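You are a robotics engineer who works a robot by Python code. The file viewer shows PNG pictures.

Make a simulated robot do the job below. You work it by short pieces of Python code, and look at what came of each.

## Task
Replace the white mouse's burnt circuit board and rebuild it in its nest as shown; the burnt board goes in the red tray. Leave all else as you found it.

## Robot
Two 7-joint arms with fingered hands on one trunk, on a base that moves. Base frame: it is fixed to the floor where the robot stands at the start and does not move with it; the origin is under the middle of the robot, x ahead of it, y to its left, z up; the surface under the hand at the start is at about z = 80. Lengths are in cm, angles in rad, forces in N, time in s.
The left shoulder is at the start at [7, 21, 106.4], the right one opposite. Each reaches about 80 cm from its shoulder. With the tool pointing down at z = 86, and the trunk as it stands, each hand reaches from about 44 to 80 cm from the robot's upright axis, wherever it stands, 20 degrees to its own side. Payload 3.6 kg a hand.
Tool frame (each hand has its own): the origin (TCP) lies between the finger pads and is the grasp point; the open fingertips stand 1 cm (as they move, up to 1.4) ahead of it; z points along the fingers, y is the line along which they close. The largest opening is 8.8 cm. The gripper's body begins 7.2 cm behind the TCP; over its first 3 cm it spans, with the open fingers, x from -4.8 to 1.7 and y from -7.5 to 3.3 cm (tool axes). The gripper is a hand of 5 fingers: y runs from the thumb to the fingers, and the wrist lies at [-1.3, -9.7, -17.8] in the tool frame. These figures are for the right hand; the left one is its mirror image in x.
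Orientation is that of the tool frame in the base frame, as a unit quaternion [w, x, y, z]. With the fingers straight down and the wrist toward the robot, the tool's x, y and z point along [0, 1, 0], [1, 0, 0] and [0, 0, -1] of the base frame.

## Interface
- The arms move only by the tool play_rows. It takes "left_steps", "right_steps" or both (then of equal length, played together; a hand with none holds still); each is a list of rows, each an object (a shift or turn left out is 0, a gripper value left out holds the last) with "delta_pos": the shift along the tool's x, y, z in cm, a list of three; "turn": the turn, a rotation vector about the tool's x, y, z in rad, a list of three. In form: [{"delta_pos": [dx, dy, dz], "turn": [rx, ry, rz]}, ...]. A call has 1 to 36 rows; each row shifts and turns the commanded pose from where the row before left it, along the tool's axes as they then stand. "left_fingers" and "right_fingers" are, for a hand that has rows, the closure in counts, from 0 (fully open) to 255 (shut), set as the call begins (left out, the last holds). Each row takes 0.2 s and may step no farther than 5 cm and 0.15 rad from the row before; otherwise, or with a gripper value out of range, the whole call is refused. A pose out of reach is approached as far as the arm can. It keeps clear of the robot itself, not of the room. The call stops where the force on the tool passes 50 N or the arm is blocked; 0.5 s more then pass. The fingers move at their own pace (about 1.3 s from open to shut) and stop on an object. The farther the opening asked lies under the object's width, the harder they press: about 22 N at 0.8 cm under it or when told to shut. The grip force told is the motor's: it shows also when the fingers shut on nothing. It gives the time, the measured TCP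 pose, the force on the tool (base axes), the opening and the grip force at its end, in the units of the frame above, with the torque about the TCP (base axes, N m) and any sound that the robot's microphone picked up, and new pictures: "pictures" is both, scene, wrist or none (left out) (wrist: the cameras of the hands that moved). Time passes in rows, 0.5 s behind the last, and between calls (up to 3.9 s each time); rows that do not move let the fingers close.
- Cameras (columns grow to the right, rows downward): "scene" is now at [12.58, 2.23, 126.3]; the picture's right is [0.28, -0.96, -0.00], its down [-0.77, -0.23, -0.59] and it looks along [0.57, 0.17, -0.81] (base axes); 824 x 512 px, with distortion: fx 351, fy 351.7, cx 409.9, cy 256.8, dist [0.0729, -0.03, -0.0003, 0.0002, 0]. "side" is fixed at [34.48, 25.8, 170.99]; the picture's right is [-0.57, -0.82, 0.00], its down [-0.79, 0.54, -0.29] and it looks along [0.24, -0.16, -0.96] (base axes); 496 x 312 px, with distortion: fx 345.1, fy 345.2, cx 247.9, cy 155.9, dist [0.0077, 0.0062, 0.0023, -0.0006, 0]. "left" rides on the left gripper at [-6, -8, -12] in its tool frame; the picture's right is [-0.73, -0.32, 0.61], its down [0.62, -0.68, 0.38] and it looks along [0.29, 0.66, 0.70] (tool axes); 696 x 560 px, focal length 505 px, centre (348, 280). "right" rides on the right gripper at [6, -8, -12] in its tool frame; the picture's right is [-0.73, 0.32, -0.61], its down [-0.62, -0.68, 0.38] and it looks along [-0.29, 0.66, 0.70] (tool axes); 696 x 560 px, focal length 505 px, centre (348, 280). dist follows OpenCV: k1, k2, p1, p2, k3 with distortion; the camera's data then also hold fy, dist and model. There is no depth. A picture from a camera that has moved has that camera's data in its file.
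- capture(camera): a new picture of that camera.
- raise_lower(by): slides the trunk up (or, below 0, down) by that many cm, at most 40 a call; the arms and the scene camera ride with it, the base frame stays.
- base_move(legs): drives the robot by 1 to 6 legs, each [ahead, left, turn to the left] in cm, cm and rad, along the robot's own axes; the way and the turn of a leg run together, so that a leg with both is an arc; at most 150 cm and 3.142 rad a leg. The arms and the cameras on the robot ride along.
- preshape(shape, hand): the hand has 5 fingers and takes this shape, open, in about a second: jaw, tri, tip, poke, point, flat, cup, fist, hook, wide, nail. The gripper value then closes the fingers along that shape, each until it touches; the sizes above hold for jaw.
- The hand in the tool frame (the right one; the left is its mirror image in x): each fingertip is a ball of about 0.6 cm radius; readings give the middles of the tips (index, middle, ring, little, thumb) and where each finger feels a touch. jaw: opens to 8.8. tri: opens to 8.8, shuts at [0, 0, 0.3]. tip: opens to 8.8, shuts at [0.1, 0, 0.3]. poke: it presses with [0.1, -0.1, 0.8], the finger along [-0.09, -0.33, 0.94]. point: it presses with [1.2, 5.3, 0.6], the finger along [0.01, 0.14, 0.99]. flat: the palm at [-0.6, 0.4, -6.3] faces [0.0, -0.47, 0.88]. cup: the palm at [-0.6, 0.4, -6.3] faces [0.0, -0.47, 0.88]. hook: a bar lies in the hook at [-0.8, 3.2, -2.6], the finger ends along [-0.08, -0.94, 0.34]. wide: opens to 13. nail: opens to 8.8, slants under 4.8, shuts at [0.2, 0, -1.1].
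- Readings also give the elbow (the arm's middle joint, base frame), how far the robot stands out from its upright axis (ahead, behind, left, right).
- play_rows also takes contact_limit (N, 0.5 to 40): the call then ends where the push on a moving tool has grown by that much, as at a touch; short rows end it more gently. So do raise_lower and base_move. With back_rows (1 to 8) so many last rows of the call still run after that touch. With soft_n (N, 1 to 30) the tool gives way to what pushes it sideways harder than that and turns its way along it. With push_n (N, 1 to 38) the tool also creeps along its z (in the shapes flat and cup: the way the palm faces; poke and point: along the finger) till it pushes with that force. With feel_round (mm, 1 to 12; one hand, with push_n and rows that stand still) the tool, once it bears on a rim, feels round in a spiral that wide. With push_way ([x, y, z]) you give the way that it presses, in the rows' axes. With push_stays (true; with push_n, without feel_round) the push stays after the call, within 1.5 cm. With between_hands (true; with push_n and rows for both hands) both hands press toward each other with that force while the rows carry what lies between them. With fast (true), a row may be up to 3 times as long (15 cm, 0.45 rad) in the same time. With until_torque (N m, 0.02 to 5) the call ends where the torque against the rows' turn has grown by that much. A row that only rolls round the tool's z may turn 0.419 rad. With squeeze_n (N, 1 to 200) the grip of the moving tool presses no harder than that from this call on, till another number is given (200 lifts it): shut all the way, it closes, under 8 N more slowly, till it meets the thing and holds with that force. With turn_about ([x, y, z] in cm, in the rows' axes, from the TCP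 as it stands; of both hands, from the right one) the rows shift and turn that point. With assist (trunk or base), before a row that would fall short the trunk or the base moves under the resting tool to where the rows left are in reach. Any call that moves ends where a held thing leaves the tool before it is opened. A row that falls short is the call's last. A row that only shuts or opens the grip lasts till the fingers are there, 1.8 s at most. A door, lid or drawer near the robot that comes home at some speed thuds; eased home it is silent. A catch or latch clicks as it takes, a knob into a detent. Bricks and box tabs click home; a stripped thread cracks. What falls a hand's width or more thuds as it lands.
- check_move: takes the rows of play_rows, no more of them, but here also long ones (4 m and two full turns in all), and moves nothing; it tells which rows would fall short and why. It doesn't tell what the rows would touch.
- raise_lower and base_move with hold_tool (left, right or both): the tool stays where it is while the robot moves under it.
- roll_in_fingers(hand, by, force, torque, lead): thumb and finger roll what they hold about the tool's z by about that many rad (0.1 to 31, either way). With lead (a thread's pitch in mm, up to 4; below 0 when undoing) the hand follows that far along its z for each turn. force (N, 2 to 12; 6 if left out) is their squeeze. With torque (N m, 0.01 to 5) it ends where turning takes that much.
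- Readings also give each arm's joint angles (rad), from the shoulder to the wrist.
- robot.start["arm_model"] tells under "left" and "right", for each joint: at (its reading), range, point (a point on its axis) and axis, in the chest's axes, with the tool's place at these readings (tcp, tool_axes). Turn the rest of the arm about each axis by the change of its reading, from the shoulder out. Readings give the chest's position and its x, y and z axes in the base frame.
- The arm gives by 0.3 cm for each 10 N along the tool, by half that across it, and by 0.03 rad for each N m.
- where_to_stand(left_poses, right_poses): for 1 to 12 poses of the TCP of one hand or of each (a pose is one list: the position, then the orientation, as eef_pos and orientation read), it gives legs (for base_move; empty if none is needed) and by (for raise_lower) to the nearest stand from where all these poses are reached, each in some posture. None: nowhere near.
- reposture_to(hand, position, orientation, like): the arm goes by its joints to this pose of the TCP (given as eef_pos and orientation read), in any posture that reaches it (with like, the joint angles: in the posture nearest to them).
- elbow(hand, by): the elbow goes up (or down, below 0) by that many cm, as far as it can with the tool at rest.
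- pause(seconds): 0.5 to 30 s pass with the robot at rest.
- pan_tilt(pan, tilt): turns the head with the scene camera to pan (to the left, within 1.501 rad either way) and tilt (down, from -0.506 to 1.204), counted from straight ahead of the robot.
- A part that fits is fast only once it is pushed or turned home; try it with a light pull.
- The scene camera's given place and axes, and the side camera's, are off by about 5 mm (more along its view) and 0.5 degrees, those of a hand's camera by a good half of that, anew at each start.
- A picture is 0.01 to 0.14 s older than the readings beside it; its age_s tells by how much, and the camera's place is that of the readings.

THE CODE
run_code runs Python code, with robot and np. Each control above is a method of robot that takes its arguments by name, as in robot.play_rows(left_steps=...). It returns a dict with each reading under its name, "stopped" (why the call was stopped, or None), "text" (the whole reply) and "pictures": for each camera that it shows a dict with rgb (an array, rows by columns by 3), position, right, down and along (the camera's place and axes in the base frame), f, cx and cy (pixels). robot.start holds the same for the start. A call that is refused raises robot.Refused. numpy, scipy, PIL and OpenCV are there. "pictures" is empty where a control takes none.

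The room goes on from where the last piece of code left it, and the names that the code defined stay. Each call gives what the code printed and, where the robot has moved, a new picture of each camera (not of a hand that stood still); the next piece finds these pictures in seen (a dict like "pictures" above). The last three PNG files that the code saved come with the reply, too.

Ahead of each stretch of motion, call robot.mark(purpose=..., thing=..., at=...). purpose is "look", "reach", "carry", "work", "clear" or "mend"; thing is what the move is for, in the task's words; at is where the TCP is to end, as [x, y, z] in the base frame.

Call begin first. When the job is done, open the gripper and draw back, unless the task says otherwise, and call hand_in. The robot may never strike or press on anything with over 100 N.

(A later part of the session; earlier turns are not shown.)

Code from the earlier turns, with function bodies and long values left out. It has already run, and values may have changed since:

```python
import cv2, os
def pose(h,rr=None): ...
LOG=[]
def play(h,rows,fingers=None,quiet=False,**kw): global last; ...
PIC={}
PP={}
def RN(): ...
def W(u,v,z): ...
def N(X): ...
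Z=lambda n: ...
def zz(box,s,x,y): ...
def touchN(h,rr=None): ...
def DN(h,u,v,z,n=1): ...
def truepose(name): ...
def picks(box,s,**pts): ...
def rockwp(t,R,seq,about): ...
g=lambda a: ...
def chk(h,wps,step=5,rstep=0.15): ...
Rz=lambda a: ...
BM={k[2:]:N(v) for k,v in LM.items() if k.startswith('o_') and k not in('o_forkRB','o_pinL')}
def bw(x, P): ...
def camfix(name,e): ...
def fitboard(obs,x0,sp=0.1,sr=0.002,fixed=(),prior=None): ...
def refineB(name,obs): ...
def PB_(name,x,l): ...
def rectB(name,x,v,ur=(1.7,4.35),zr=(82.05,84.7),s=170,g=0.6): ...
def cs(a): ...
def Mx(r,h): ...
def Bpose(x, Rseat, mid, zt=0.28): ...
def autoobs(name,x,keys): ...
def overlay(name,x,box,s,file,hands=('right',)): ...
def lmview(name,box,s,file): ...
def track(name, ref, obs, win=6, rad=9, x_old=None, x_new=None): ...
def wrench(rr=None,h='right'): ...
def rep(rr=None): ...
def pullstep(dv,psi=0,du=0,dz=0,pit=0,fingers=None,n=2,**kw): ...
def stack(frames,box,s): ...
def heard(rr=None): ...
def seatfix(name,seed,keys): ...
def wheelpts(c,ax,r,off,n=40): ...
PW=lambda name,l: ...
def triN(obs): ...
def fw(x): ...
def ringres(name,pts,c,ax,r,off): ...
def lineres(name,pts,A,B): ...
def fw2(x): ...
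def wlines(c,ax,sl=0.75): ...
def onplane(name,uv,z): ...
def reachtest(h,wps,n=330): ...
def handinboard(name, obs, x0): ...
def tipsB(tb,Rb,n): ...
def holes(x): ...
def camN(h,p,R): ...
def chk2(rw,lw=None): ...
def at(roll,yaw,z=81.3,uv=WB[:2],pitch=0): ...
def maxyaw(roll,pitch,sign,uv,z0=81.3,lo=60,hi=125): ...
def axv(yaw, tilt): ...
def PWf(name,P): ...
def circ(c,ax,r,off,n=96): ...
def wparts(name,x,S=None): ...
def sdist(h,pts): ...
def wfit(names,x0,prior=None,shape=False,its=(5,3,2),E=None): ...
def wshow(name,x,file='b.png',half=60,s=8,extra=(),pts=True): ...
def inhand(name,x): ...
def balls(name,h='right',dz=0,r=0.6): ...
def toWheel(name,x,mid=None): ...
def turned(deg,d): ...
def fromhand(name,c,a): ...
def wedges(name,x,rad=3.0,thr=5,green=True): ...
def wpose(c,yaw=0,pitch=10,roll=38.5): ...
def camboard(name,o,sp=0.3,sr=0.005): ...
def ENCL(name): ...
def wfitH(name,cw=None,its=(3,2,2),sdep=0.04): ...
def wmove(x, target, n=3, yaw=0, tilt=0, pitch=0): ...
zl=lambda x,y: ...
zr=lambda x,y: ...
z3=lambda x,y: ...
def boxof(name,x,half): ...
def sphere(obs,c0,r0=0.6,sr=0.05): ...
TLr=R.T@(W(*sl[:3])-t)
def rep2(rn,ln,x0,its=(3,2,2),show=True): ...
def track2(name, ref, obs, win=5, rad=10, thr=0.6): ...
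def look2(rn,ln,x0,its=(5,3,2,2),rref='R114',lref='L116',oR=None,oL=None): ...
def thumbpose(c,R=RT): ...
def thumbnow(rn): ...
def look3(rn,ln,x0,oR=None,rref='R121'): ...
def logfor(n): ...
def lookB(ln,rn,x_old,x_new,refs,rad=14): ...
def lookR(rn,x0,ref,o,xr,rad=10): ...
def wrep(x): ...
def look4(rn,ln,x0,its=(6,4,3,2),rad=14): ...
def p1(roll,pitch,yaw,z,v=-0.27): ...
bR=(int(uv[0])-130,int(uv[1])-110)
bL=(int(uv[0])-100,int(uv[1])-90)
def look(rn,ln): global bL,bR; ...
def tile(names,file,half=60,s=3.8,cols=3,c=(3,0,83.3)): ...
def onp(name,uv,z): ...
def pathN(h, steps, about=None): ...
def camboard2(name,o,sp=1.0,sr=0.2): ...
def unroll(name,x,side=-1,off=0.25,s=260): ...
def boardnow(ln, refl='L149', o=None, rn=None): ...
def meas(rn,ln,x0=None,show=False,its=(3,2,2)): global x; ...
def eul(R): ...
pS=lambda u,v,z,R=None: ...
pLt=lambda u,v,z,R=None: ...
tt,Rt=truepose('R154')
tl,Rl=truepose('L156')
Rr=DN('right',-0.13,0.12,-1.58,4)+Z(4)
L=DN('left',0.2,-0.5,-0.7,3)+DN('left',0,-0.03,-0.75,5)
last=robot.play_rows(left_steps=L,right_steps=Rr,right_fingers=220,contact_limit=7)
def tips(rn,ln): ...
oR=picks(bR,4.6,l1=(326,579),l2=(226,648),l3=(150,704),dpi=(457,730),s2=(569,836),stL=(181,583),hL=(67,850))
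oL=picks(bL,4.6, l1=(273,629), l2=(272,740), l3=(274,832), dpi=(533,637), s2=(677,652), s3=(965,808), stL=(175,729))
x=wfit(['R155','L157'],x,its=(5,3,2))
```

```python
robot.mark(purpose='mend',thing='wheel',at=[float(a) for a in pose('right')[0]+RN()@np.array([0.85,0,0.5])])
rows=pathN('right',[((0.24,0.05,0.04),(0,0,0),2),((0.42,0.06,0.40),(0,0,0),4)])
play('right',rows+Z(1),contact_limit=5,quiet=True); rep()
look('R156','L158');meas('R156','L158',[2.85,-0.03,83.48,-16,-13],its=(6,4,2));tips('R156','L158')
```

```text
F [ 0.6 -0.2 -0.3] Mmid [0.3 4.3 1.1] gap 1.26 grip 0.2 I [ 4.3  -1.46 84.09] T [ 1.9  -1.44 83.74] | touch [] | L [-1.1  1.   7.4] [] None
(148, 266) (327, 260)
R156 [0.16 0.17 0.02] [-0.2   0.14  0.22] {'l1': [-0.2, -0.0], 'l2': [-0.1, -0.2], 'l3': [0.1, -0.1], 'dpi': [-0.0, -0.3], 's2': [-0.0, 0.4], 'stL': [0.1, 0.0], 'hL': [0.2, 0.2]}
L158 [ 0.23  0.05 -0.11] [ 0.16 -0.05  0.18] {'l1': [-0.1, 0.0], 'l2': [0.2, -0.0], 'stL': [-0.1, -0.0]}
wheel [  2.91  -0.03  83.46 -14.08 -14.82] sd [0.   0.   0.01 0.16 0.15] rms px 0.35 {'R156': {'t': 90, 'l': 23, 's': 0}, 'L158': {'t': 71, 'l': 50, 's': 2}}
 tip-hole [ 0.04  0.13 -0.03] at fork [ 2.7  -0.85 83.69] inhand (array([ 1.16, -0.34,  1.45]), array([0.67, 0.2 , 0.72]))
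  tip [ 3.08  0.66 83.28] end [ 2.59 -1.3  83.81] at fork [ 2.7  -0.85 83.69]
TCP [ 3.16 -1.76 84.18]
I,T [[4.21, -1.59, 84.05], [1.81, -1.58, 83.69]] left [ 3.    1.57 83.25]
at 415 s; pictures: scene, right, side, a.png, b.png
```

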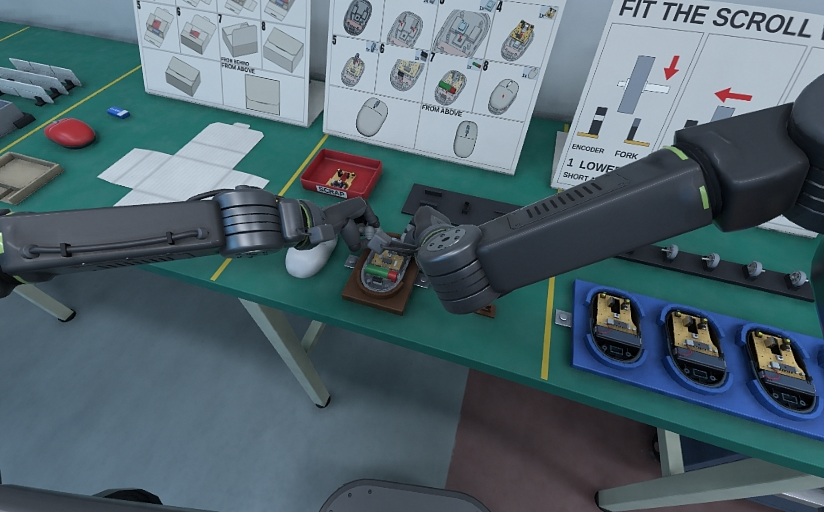

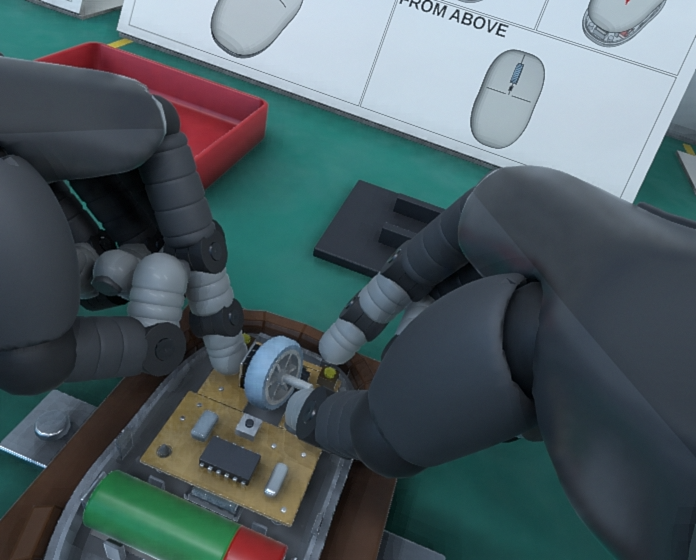

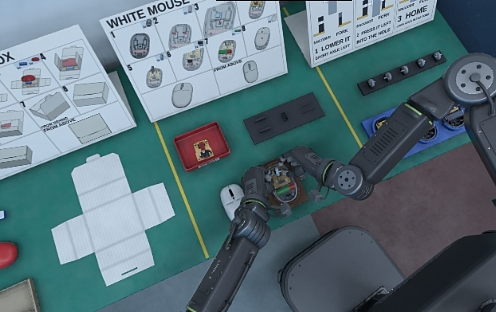

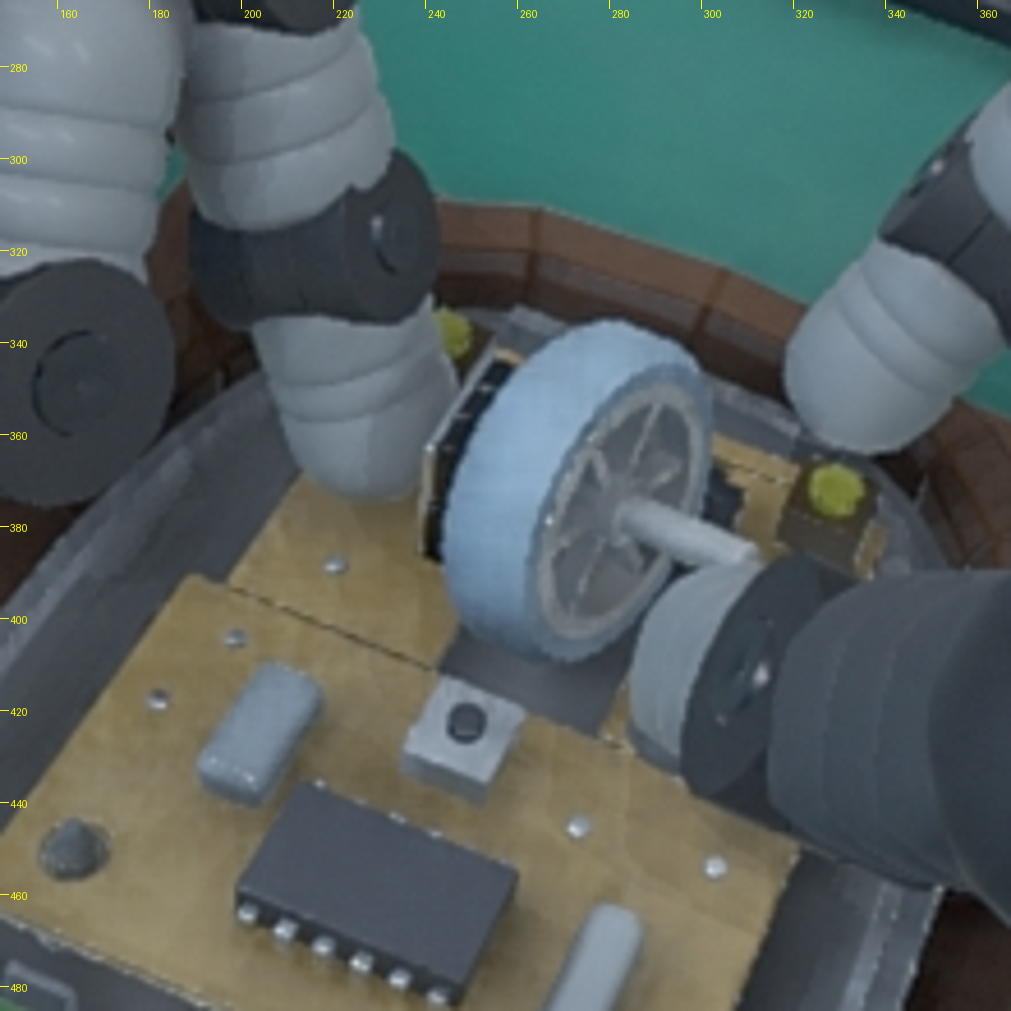

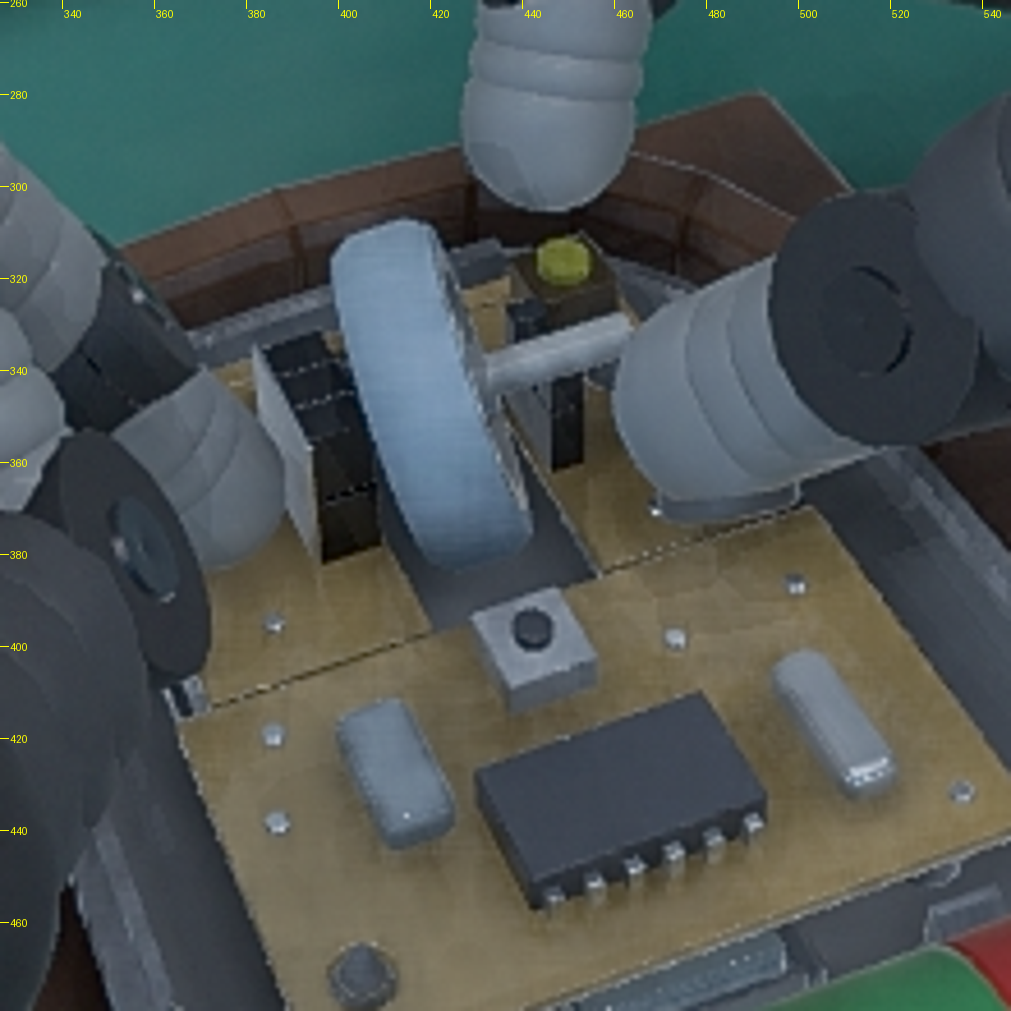

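```python
from scipy import ndimage as ndi
def blobs(name,keys,init=None,rad=12):
    if init is not None: PP[name]=PP[init].copy()
    a=PIC[name]['rgb'].astype(np.float32);g=(a[...,2]-a[...,0])/(a.sum(2)+30)*300
    sc=505/np.linalg.norm(np.array(PIC[name]['position'])-W(2,0,82.6))/30
    dog=ndi.gaussian_filter(g,1.3*sc)-ndi.gaussian_filter(g,3.2*sc)
    lum=a.sum(2)/3;dd=ndi.gaussian_filter(lum,5*sc)-ndi.gaussian_filter(lum,2.3*sc)
    M={};G={k:PWf(name,[BM[k]])[0] for k in keys}
    for k in keys:
        im=dd/8 if k=='dpi' else dog/6
        M[k]=cv2.getRectSubPix(im.astype(np.float32),(2*rad+1,2*rad+1),(float(G[k][0]),float(G[k][1])))
    tot=sum(ndi.maximum_filter(np.clip(m,0,1.2),3) for m in M.values())+0.3*sum(np.clip(m,0,1.2) for m in M.values());cy,cx=np.unravel_index(np.argmax(tot),tot.shape);out={}
    for k,m in M.items():
        m4=cv2.resize(m,None,fx=5,fy=5,interpolation=cv2.INTER_CUBIC);y0,x0=max(cy*5+2-18,0),max(cx*5+2-18,0);sub=m4[y0:cy*5+21,x0:cx*5+21];iy,ix=np.unravel_index(np.argmax(sub),sub.shape)
        if sub[iy,ix]>0.45 and 0<iy<sub.shape[0]-1 and 0<ix<sub.shape[1]-1: out[k]=G[k]+(np.array([x0+ix,y0+iy])-2)/5-rad
    return out
KS=['l0','l1','l2','l3','s1','s2','s3','s4','dpi']
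PREV={'R':'R155','L':'L157'}
def meas(rn,ln,x0=None,show=False,its=(3,2,2)):
    global x
    for n in (rn,ln):
        o=blobs(n,KS,PREV[n[0]]);camboard(n,o);PREV[n[0]]=n
    x=rep2(rn,ln,x if x0 is None else x0,its=its,show=show);wrep(x)
meas('R156','L158');tips('R156','L158')
Rr=Z(2)+DN('right',0.5,0.02,0.08,4)
L=DN('left',0,-0.32,0,3)+Z(3)
last=robot.play_rows(left_steps=L+Z(1),right_steps=Rr+Z(1),contact_limit=9);LOG.append(last);rep();print(touchN('left'))
look('R157','L159');meas('R157','L159',[3.03,-0.04,83.42,-2,-8],its=(7,4,2));tips('R157','L159')
```

```text
R156 [ 0.08  0.15 -0.09] [-0.21 -0.28  0.01] {'l0': [0.5, -1.0], 'l1': [-0.4, 0.2], 'l2': [0.0, 0.2], 'l3': [0.2, 0.0], 's2': [-0.1, 0.0], 's3': [0.2, 0.1], 's4': [-0.2, 0.1], 'dpi': [-0.2, -0.7]}
L158 [ 0.43  0.16 -0.2 ] [-0.31  0.66 -0.  ] {'l0': [-3.0, 0.0], 'l1': [0.2, 0.0], 'l2': [0.2, -0.3], 'l3': [0.3, 0.3], 's1': [-0.8, -0.0], 's2': [0.1, 0.2], 's3': [-0.1, 0.2], 's4': [0.6, -0.0], 'dpi': [-0.3, -0.8]}
wheel [  2.9   -0.03  83.49 -14.24 -14.5 ] sd [0.   0.   0.01 0.15 0.13] rms px 0.29 {'R156': {'t': 87, 'l': 24, 's': 0}, 'L158': {'t': 73, 'l': 48, 's': 1}}
 tip-hole [0.04 0.13 0.  ] at fork [ 2.69 -0.85 83.7 ] inhand (array([ 1.15, -0.32,  1.51]), array([0.67, 0.2 , 0.71]))
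  tip [ 3.07  0.65 83.3 ] end [ 2.58 -1.3  83.83] at fork [ 2.69 -0.85 83.7 ]
I,T [[4.16, -1.62, 84.14], [1.75, -1.59, 83.78]] left [ 2.97  1.58 83.31]
F [-0.5  0.5  1.2] Mmid [-3.7  1.2  1.9] gap 1.27 grip 0.0 I [ 4.89 -1.22 84.35] T [ 2.49 -1.19 84.  ] | touch [] | L [-1.3  5.   7.2] [] None
[(0, [3.37, 1.35, 82.56], [0.16, -0.17, -0.54])]
(143, 280) (316, 264)
R157 [ 0.15 -0.13  0.  ] [0.33 0.36 0.52] {'l0': [0.1, 0.5], 'l1': [-0.3, -0.3], 'l2': [0.5, -0.2], 'l3': [-0.2, 0.8], 's1': [0.1, 0.0], 's2': [-0.2, -0.0], 's3': [0.1, -0.0], 's4': [-0.1, 0.2], 'dpi': [0.2, -0.9]}
L159 [ 0.05  0.13 -0.1 ] [0.16 0.27 0.57] {'l1': [-0.3, -0.2], 'l2': [0.2, -0.0], 'l3': [0.3, 0.3], 's1': [0.0, 0.5], 's2': [-0.2, 0.0], 's3': [-0.0, 0.1], 's4': [0.2, -0.2], 'dpi': [-0.4, -0.6]}
wheel [  3.03  -0.21  83.2   -0.08 -12.41] sd [0.01 0.   0.01 0.19 0.18] rms px 0.46 {'R157': {'t': 69, 'l': 5, 's': 0}, 'L159': {'t': 62, 'l': 14, 's': 14}}
 tip-hole [-0.   -0.02 -0.25] at fork [ 3.03 -0.85 83.34] inhand (array([ 0.68, -0.78,  1.65]), array([ 0.74, -0.02,  0.67]))
  tip [ 3.03  0.5  83.05] end [ 3.03 -1.54 83.5 ] at fork [ 3.03 -0.85 83.34]
I,T [[4.72, -1.44, 84.26], [2.32, -1.45, 83.92]] left [ 3.    1.46 83.29]
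at 416 s; pictures: scene, right, side, a.png, b.png
```

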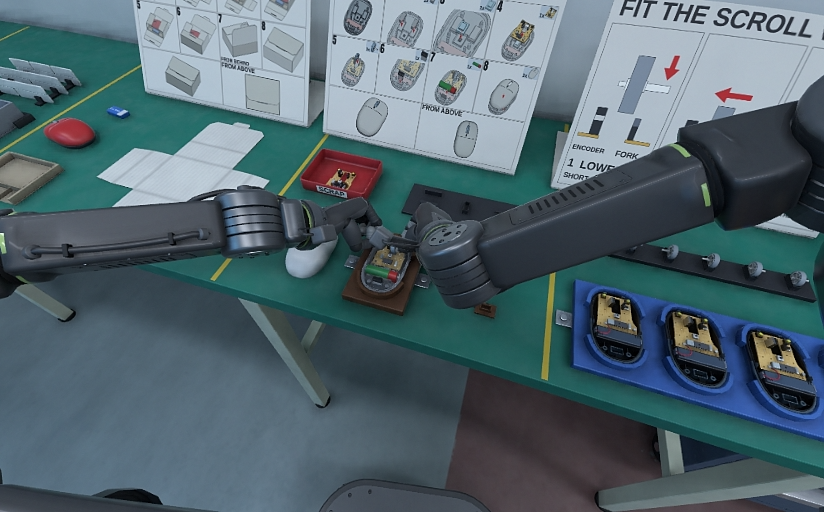

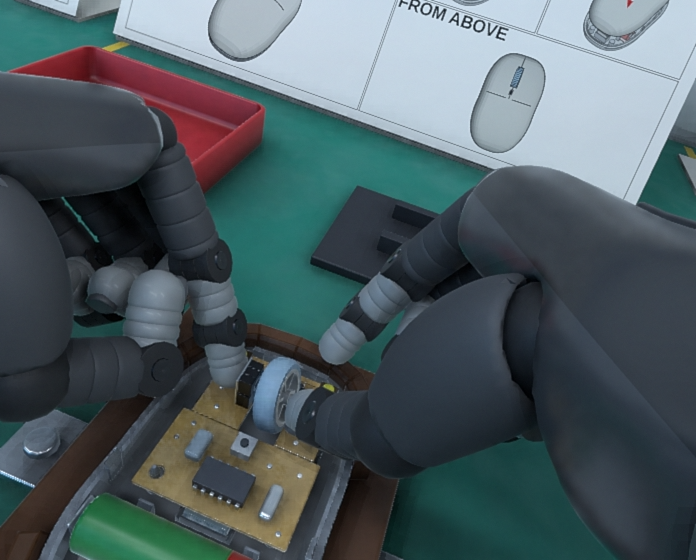

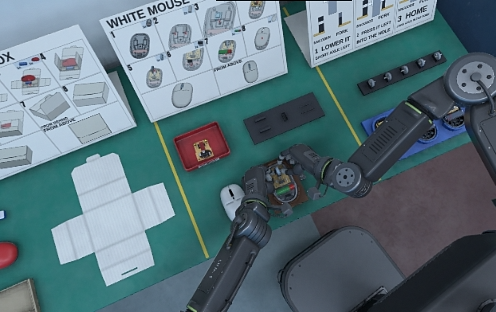

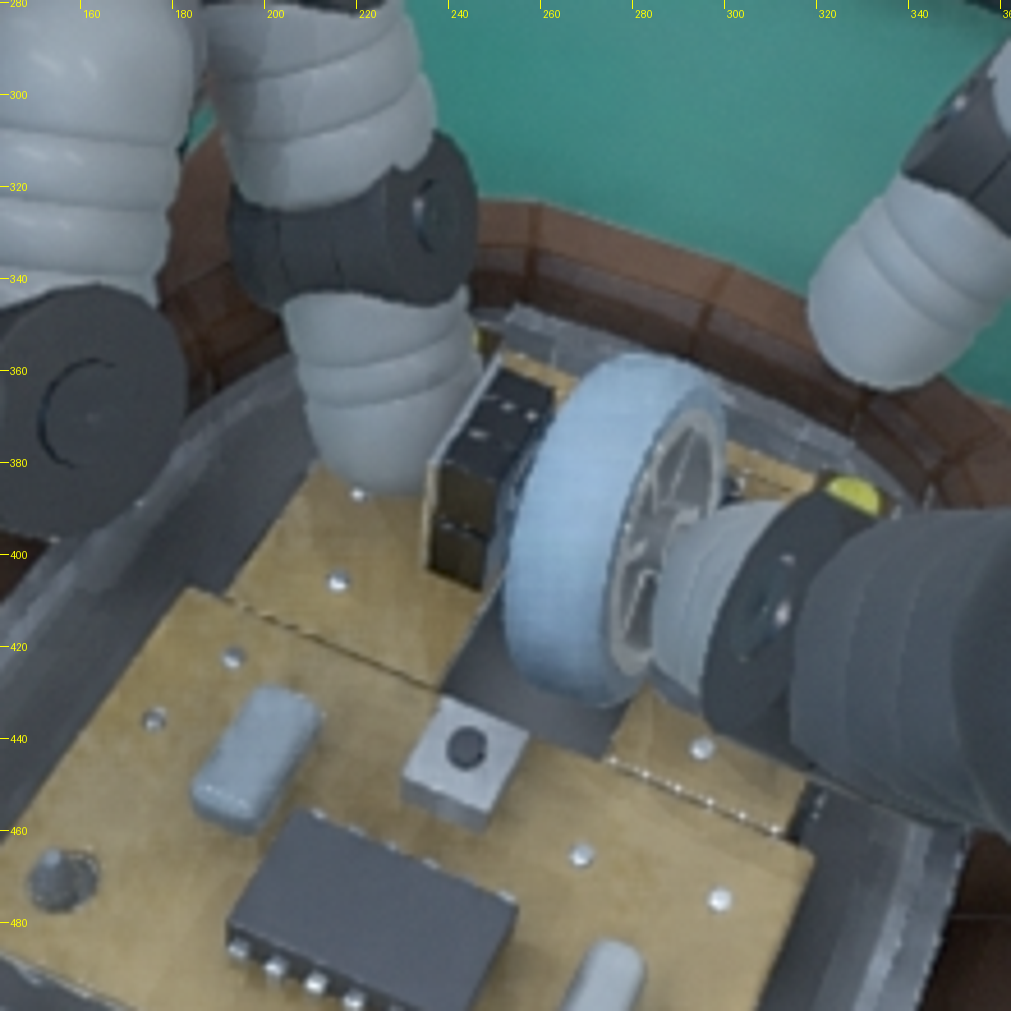

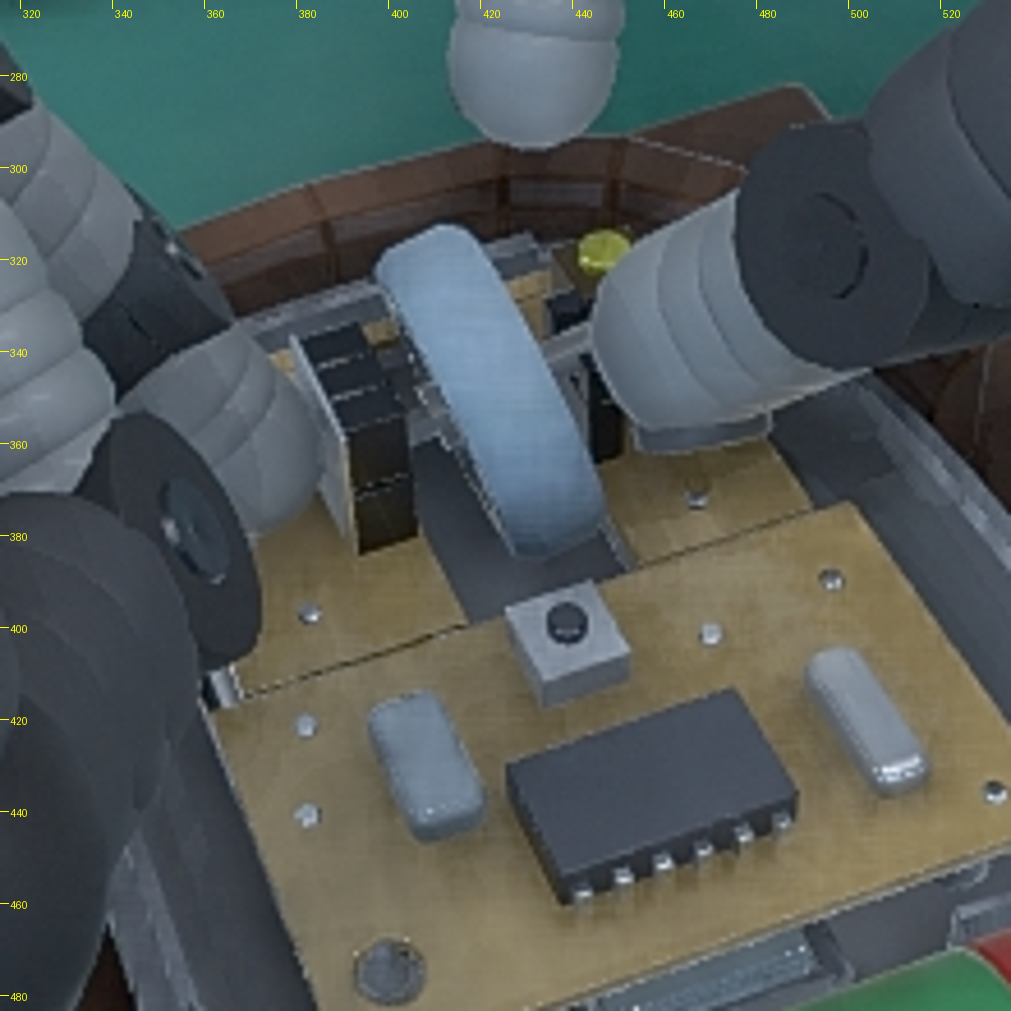

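```python
robot.mark(purpose='reach',thing='wheel',at=[float(a) for a in pose('right')[0]+RN()@np.array([-1.33,-0.58,0])])
play('right',DN('right',-0.75,-0.55,0.12,2),quiet=True)
play('right',DN('right',-0.58,-0.03,-0.12,2)+Z(1),239,quiet=True); rep();print(last['right_fingertips'])
look('R158','L160');meas('R158','L160');tips('R158','L160');unroll('R158',x,s=400).save('c.png')
```

```text
F [-0.5  0.2  0.3] Mmid [-0.5  1.9  1.9] gap 0.64 grip 0.1 I [ 3.04 -1.71 84.21] T [ 1.74 -1.89 84.11] | touch [] | L [0.3 3.2 6.4] [] None
[[0.13, 0.62, 0.34], [-0.73, -0.28, -4.04], [-2.07, -0.58, -4.7], [-3.01, -0.72, -5.21], [0.01, -0.68, 0.18]]
(144, 244) (316, 264)
R158 [ 0.21 -0.1  -0.03] [0.21 0.34 0.37] {'l0': [-0.1, 2.0], 'l1': [-0.3, -0.0], 'l2': [0.3, -0.2], 'l3': [0.1, -0.0], 's2': [-0.2, -0.1], 's3': [0.2, 0.3], 's4': [0.0, 0.0], 'dpi': [-0.2, -0.6]}
L160 [ 0.07  0.08 -0.09] [0.23 0.31 0.36] {'l1': [-0.3, -0.1], 'l2': [0.2, -0.2], 'l3': [0.4, 0.5], 's1': [0.3, 0.2], 's2': [-0.2, 0.1], 's3': [0.1, 0.0], 's4': [-0.1, -0.0], 'dpi': [-0.5, -0.6]}
wheel [  3.03  -0.21  83.2    0.14 -12.03] sd [0.01 0.   0.01 0.17 0.17] rms px 0.36 {'R158': {'t': 60, 'l': 30, 's': 0}, 'L160': {'t': 63, 'l': 49, 's': 9}}
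 tip-hole [-0.01 -0.02 -0.25] at fork [ 3.03 -0.85 83.34] inhand (array([1.11, 0.44, 2.03]), array([ 0.74, -0.02,  0.67]))
  tip [ 3.02  0.5  83.05] end [ 3.03 -1.54 83.48] at fork [ 3.03 -0.85 83.34]
I,T [[2.98, -1.89, 84.19], [1.68, -2.09, 84.09]] left [ 3.05  1.46 83.29]
at 418 s; pictures: scene, right, side, a.png, b.png, c.png
```

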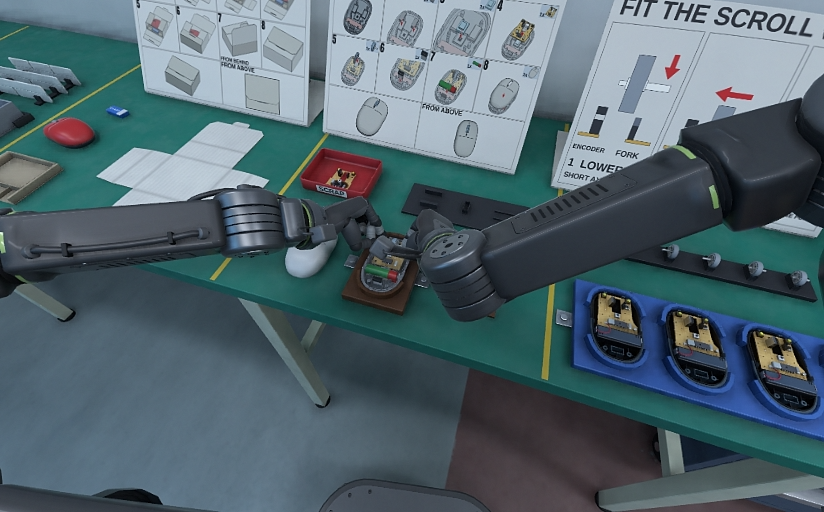

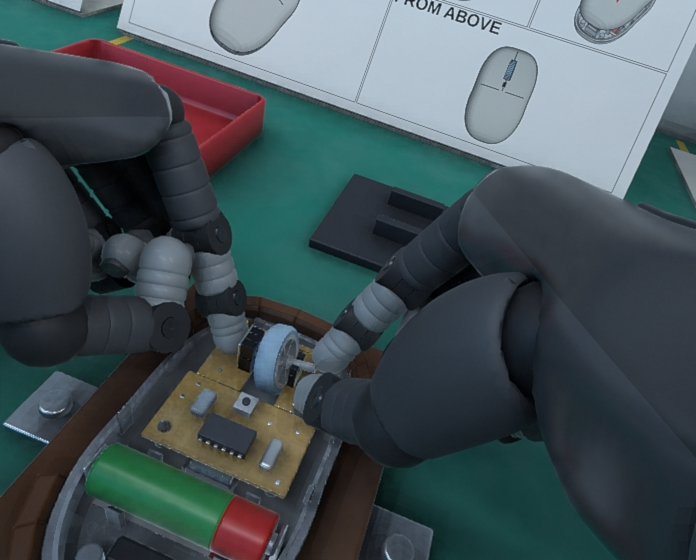

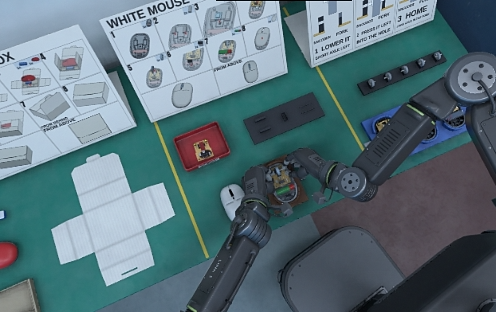

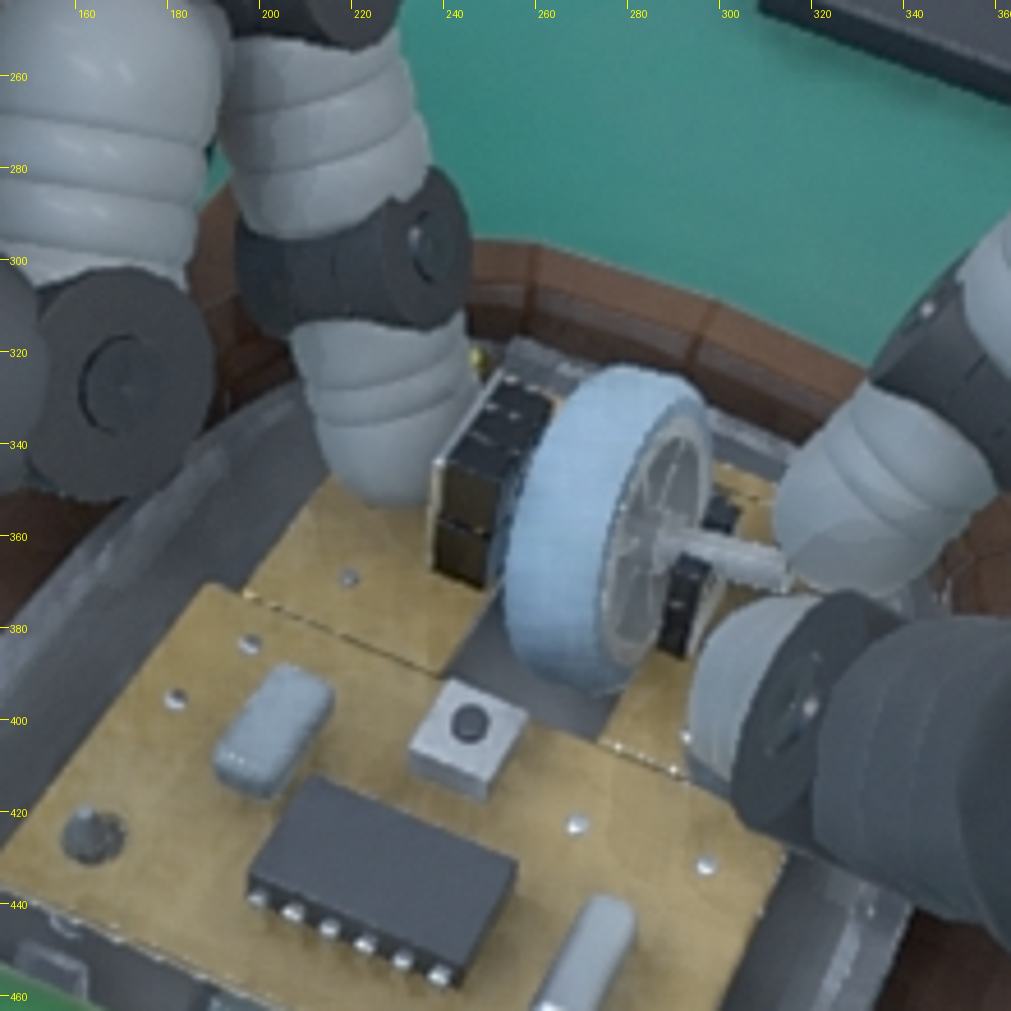

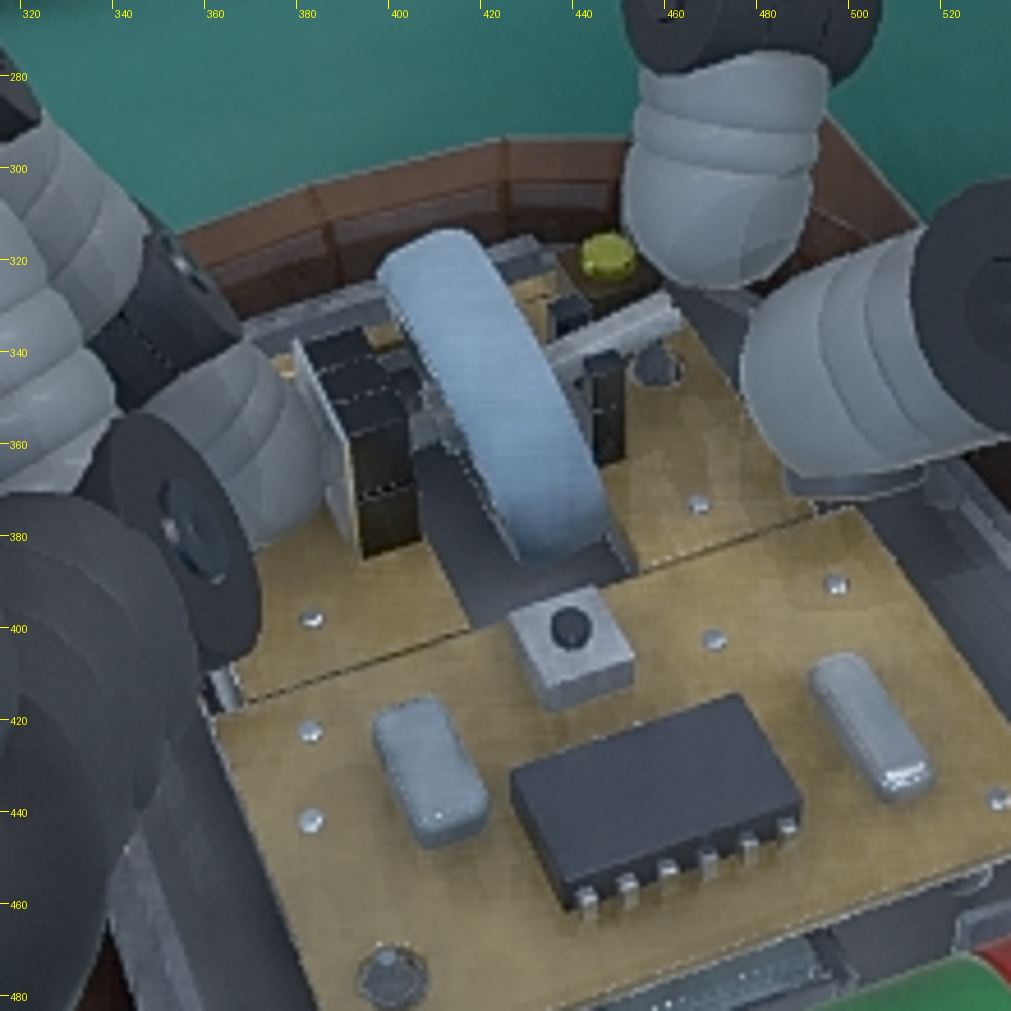

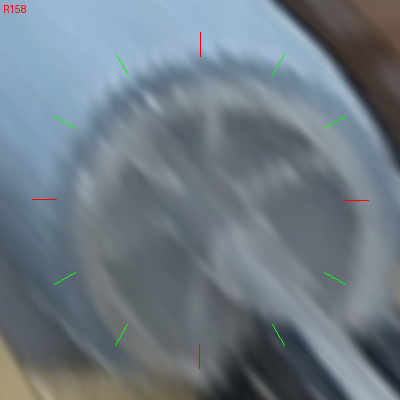

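```python
cI=sphere({'R158':[zz(bR,4.6,*p) for p in [(783,470),(774,515),(790,560),(820,585),(905,585)]],'L160':[zz(bL,4.6,*p) for p in [(623,200),(636,248),(672,281),(715,290),(765,277),(800,238)]]},[3.0,-1.9,84.2])
cT=sphere({'L160':[zz(bL,4.6,*p) for p in [(775,288),(752,322),(741,370),(752,420),(785,462)]],'R158':[zz(bR,4.6,*p) for p in [(688,720),(694,675),(718,630),(760,600)]]},[1.6,-2,84])
unroll('R158',x,s=400,off=0.3).save('c.png')
```

```text
[ 3.15 -1.86 84.27  0.59] [ 0.    0.   -0.   -0.01  0.   -0.01  0.    0.01 -0.    0.    0.   -0.  ]
[ 1.59 -1.99 84.13  0.67] [ 0.01 -0.01 -0.01 -0.    0.01  0.01 -0.01 -0.    0.01  0.03]
at 418 s; pictures: c.png
```

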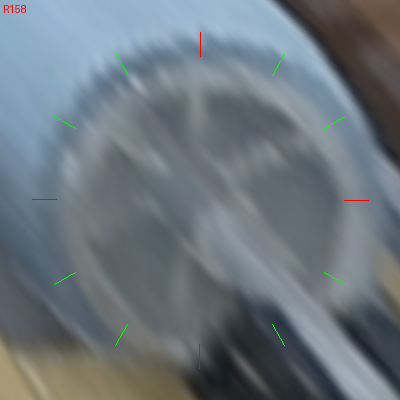

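```python
robot.mark(purpose='work',thing='wheel',at=[float(a) for a in pose('right')[0]+RN()@np.array([-0.1,0.07,-0.39])])
rows=pathN('right',[((-0.1,-0.05,-0.21),(0,0,0),2),((-0.1,0.07,-0.39),(0,0,0),3)])
play('right',rows+Z(1),contact_limit=3,quiet=True); rep()
look('R159','L161');meas('R159','L161',[3.03,-0.12,83.3,0,-2],its=(6,4,2));tips('R159','L161')
```

```text
F [-0.2 -0.7  0.3] Mmid [ 0.9  1.1 -2. ] gap 0.7 grip 0.2 I [ 3.2  -1.65 83.93] T [ 1.42 -1.83 83.71] | touch [(0, [-0.03, 0.24, -0.4])] | L [0.2 2.5 4.4] [] None
(150, 237) (317, 263)
R159 [ 0.28  0.09 -0.1 ] [-0.36  0.5   0.33] {'l0': [-0.7, -0.6], 'l1': [-0.4, 0.8], 'l2': [0.2, 0.1], 'l3': [0.2, -0.1], 's2': [0.1, 0.1], 's3': [-0.1, 0.1], 'dpi': [0.2, -0.9]}
L161 [0.11 0.18 0.02] [-0.07  0.18  0.48] {'l1': [0.1, -0.0], 'l2': [-0.0, -0.1], 'l3': [0.7, 0.2], 's1': [0.1, -0.0], 's2': [-0.3, 0.1], 's3': [0.1, 0.1], 's4': [-0.1, 0.0], 'dpi': [-0.5, -0.8]}
wheel [ 3.02 -0.21 83.26  0.01 -8.75] sd [0.01 0.   0.01 0.14 0.14] rms px 0.38 {'R159': {'t': 63, 'l': 28, 's': 0}, 'L161': {'t': 77, 'l': 35, 's': 7}}
 tip-hole [-0.02 -0.02 -0.15] at fork [ 3.02 -0.85 83.36] inhand (array([1.19, 0.62, 1.72]), array([ 0.78, -0.01,  0.63]))
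  tip [ 3.02  0.51 83.15] end [ 3.02 -1.55 83.46] at fork [ 3.02 -0.85 83.36]
I,T [[3.1, -1.8, 83.96], [1.33, -2.01, 83.73]] left [ 3.05  1.42 83.24]
at 420 s; pictures: scene, right, side, a.png, b.png
```

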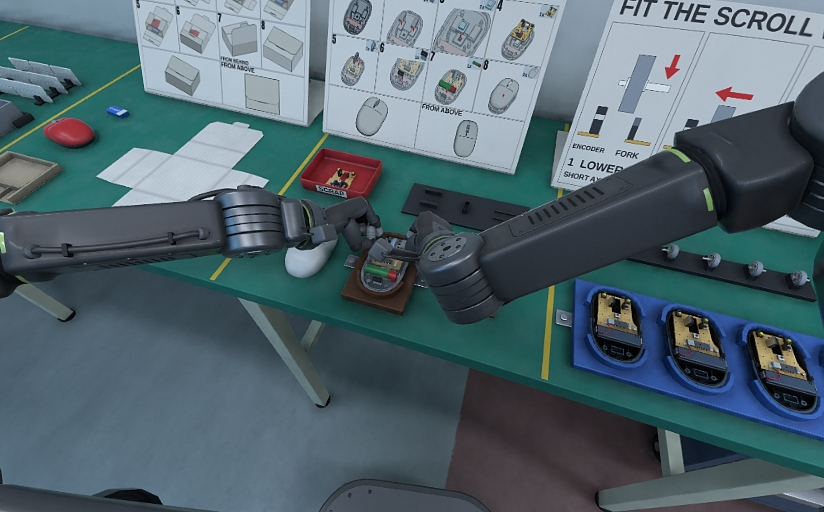

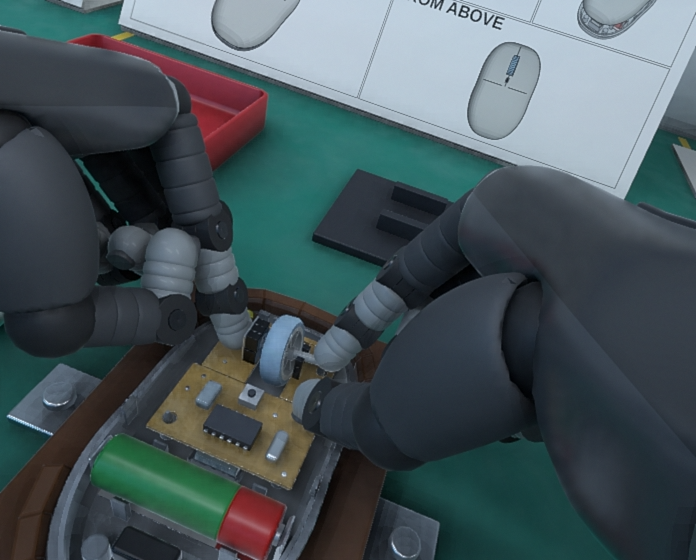

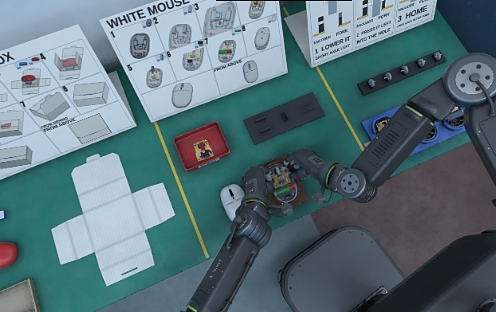

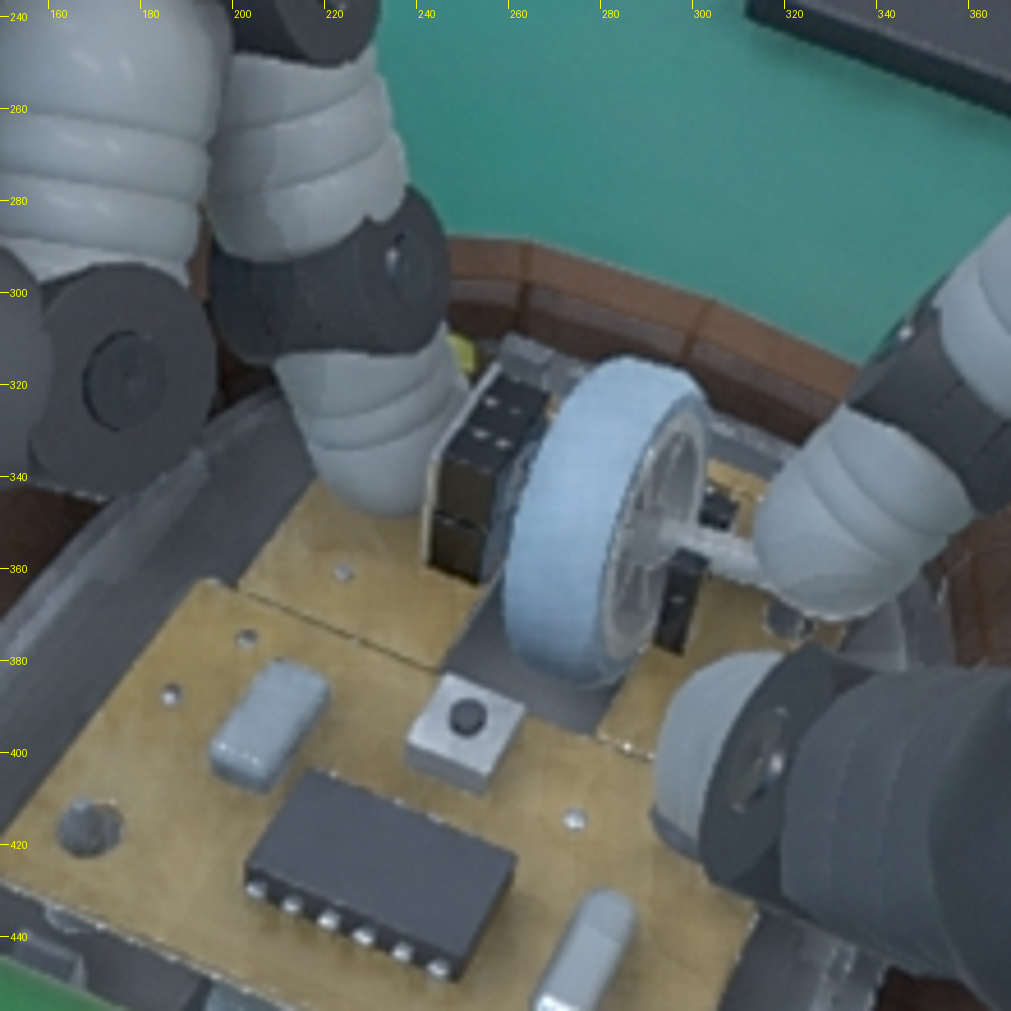

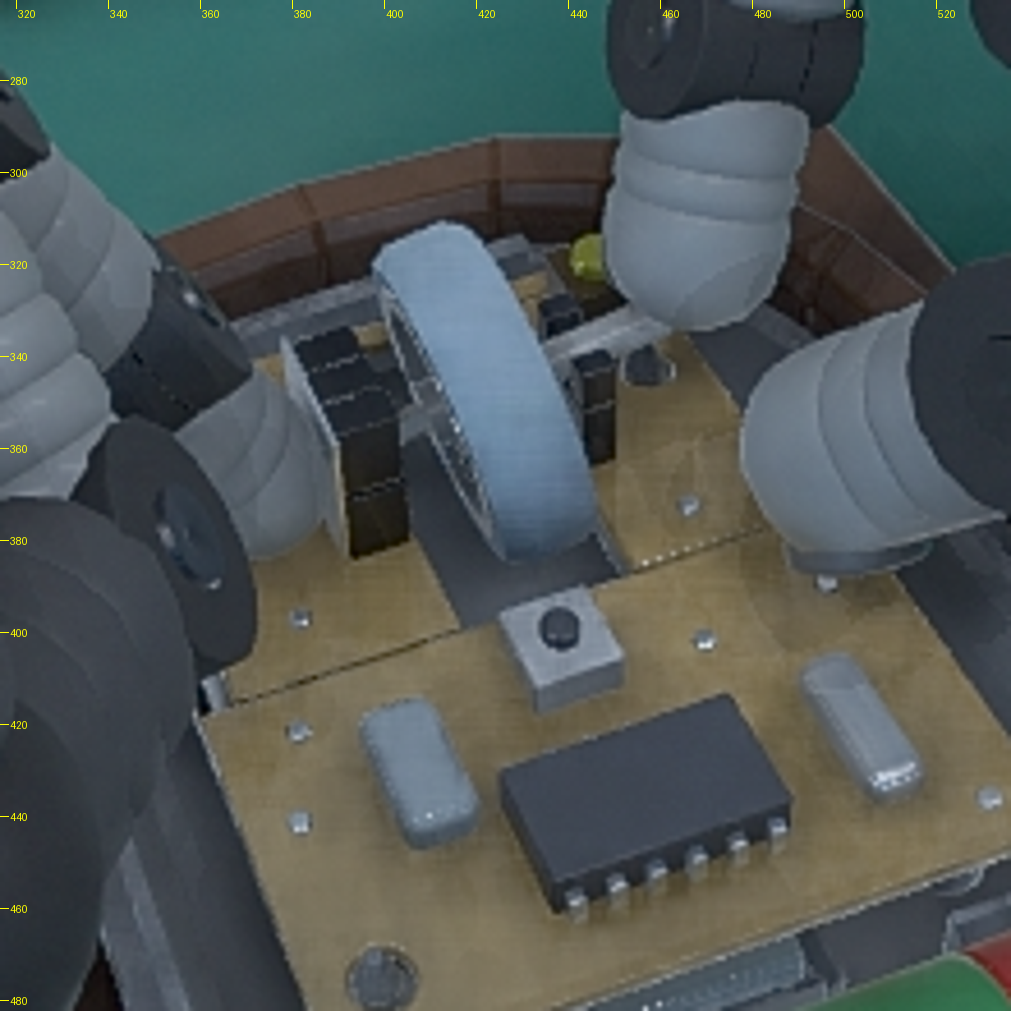

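```python
play('right',DN('right',-0.05,0.0,-0.14,3)+Z(1),contact_limit=3,quiet=True); rep()
look('R160','L162');meas('R160','L162',[3.03,-0.12,83.32,0,-1],its=(6,4,2));tips('R160','L162')
```

```text
F [ 0.2 -1.4  1.1] Mmid [-2.5 -2.5  1.1] gap 0.74 grip 0.0 I [ 3.15 -1.59 83.82] T [ 1.37 -1.78 83.6 ] | touch [(0, [-0.04, 0.23, -0.42])] | L [1.2 3.8 6.5] [] None
(148, 232) (317, 263)
R160 [ 0.08 -0.02 -0.11] [-0.04  0.31  0.47] {'l1': [-0.8, 0.3], 'l2': [0.2, -0.1], 'l3': [0.2, 0.0], 's2': [-0.1, -0.1], 's3': [0.0, 0.3], 'dpi': [-0.0, -0.7]}
L162 [0.14 0.2  0.03] [-0.06  0.31  0.65] {'l1': [0.0, 0.0], 'l2': [0.1, -0.2], 'l3': [0.2, 0.2], 's1': [0.2, 0.1], 's2': [-0.1, 0.1], 's3': [0.2, 0.4], 's4': [-4.4, -1.6], 'dpi': [-0.2, -0.8]}
wheel [ 3.01 -0.1  83.34 -1.41  1.16] sd [0.01 0.   0.01 0.15 0.14] rms px 0.31 {'R160': {'t': 72, 'l': 32, 's': 3}, 'L162': {'t': 80, 'l': 25, 's': 1}}
 tip-hole [-0.01  0.11  0.05] at fork [ 2.99 -0.85 83.32] inhand (array([1.38, 0.71, 1.54]), array([0.87, 0.04, 0.48]))
  tip [ 3.03  0.63 83.35] end [ 2.97 -1.45 83.31] at fork [ 2.99 -0.85 83.32]
I,T [[3.03, -1.76, 83.79], [1.26, -1.96, 83.57]] left [ 3.04  1.43 83.23]
at 421 s; pictures: scene, side, a.png, b.png
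```

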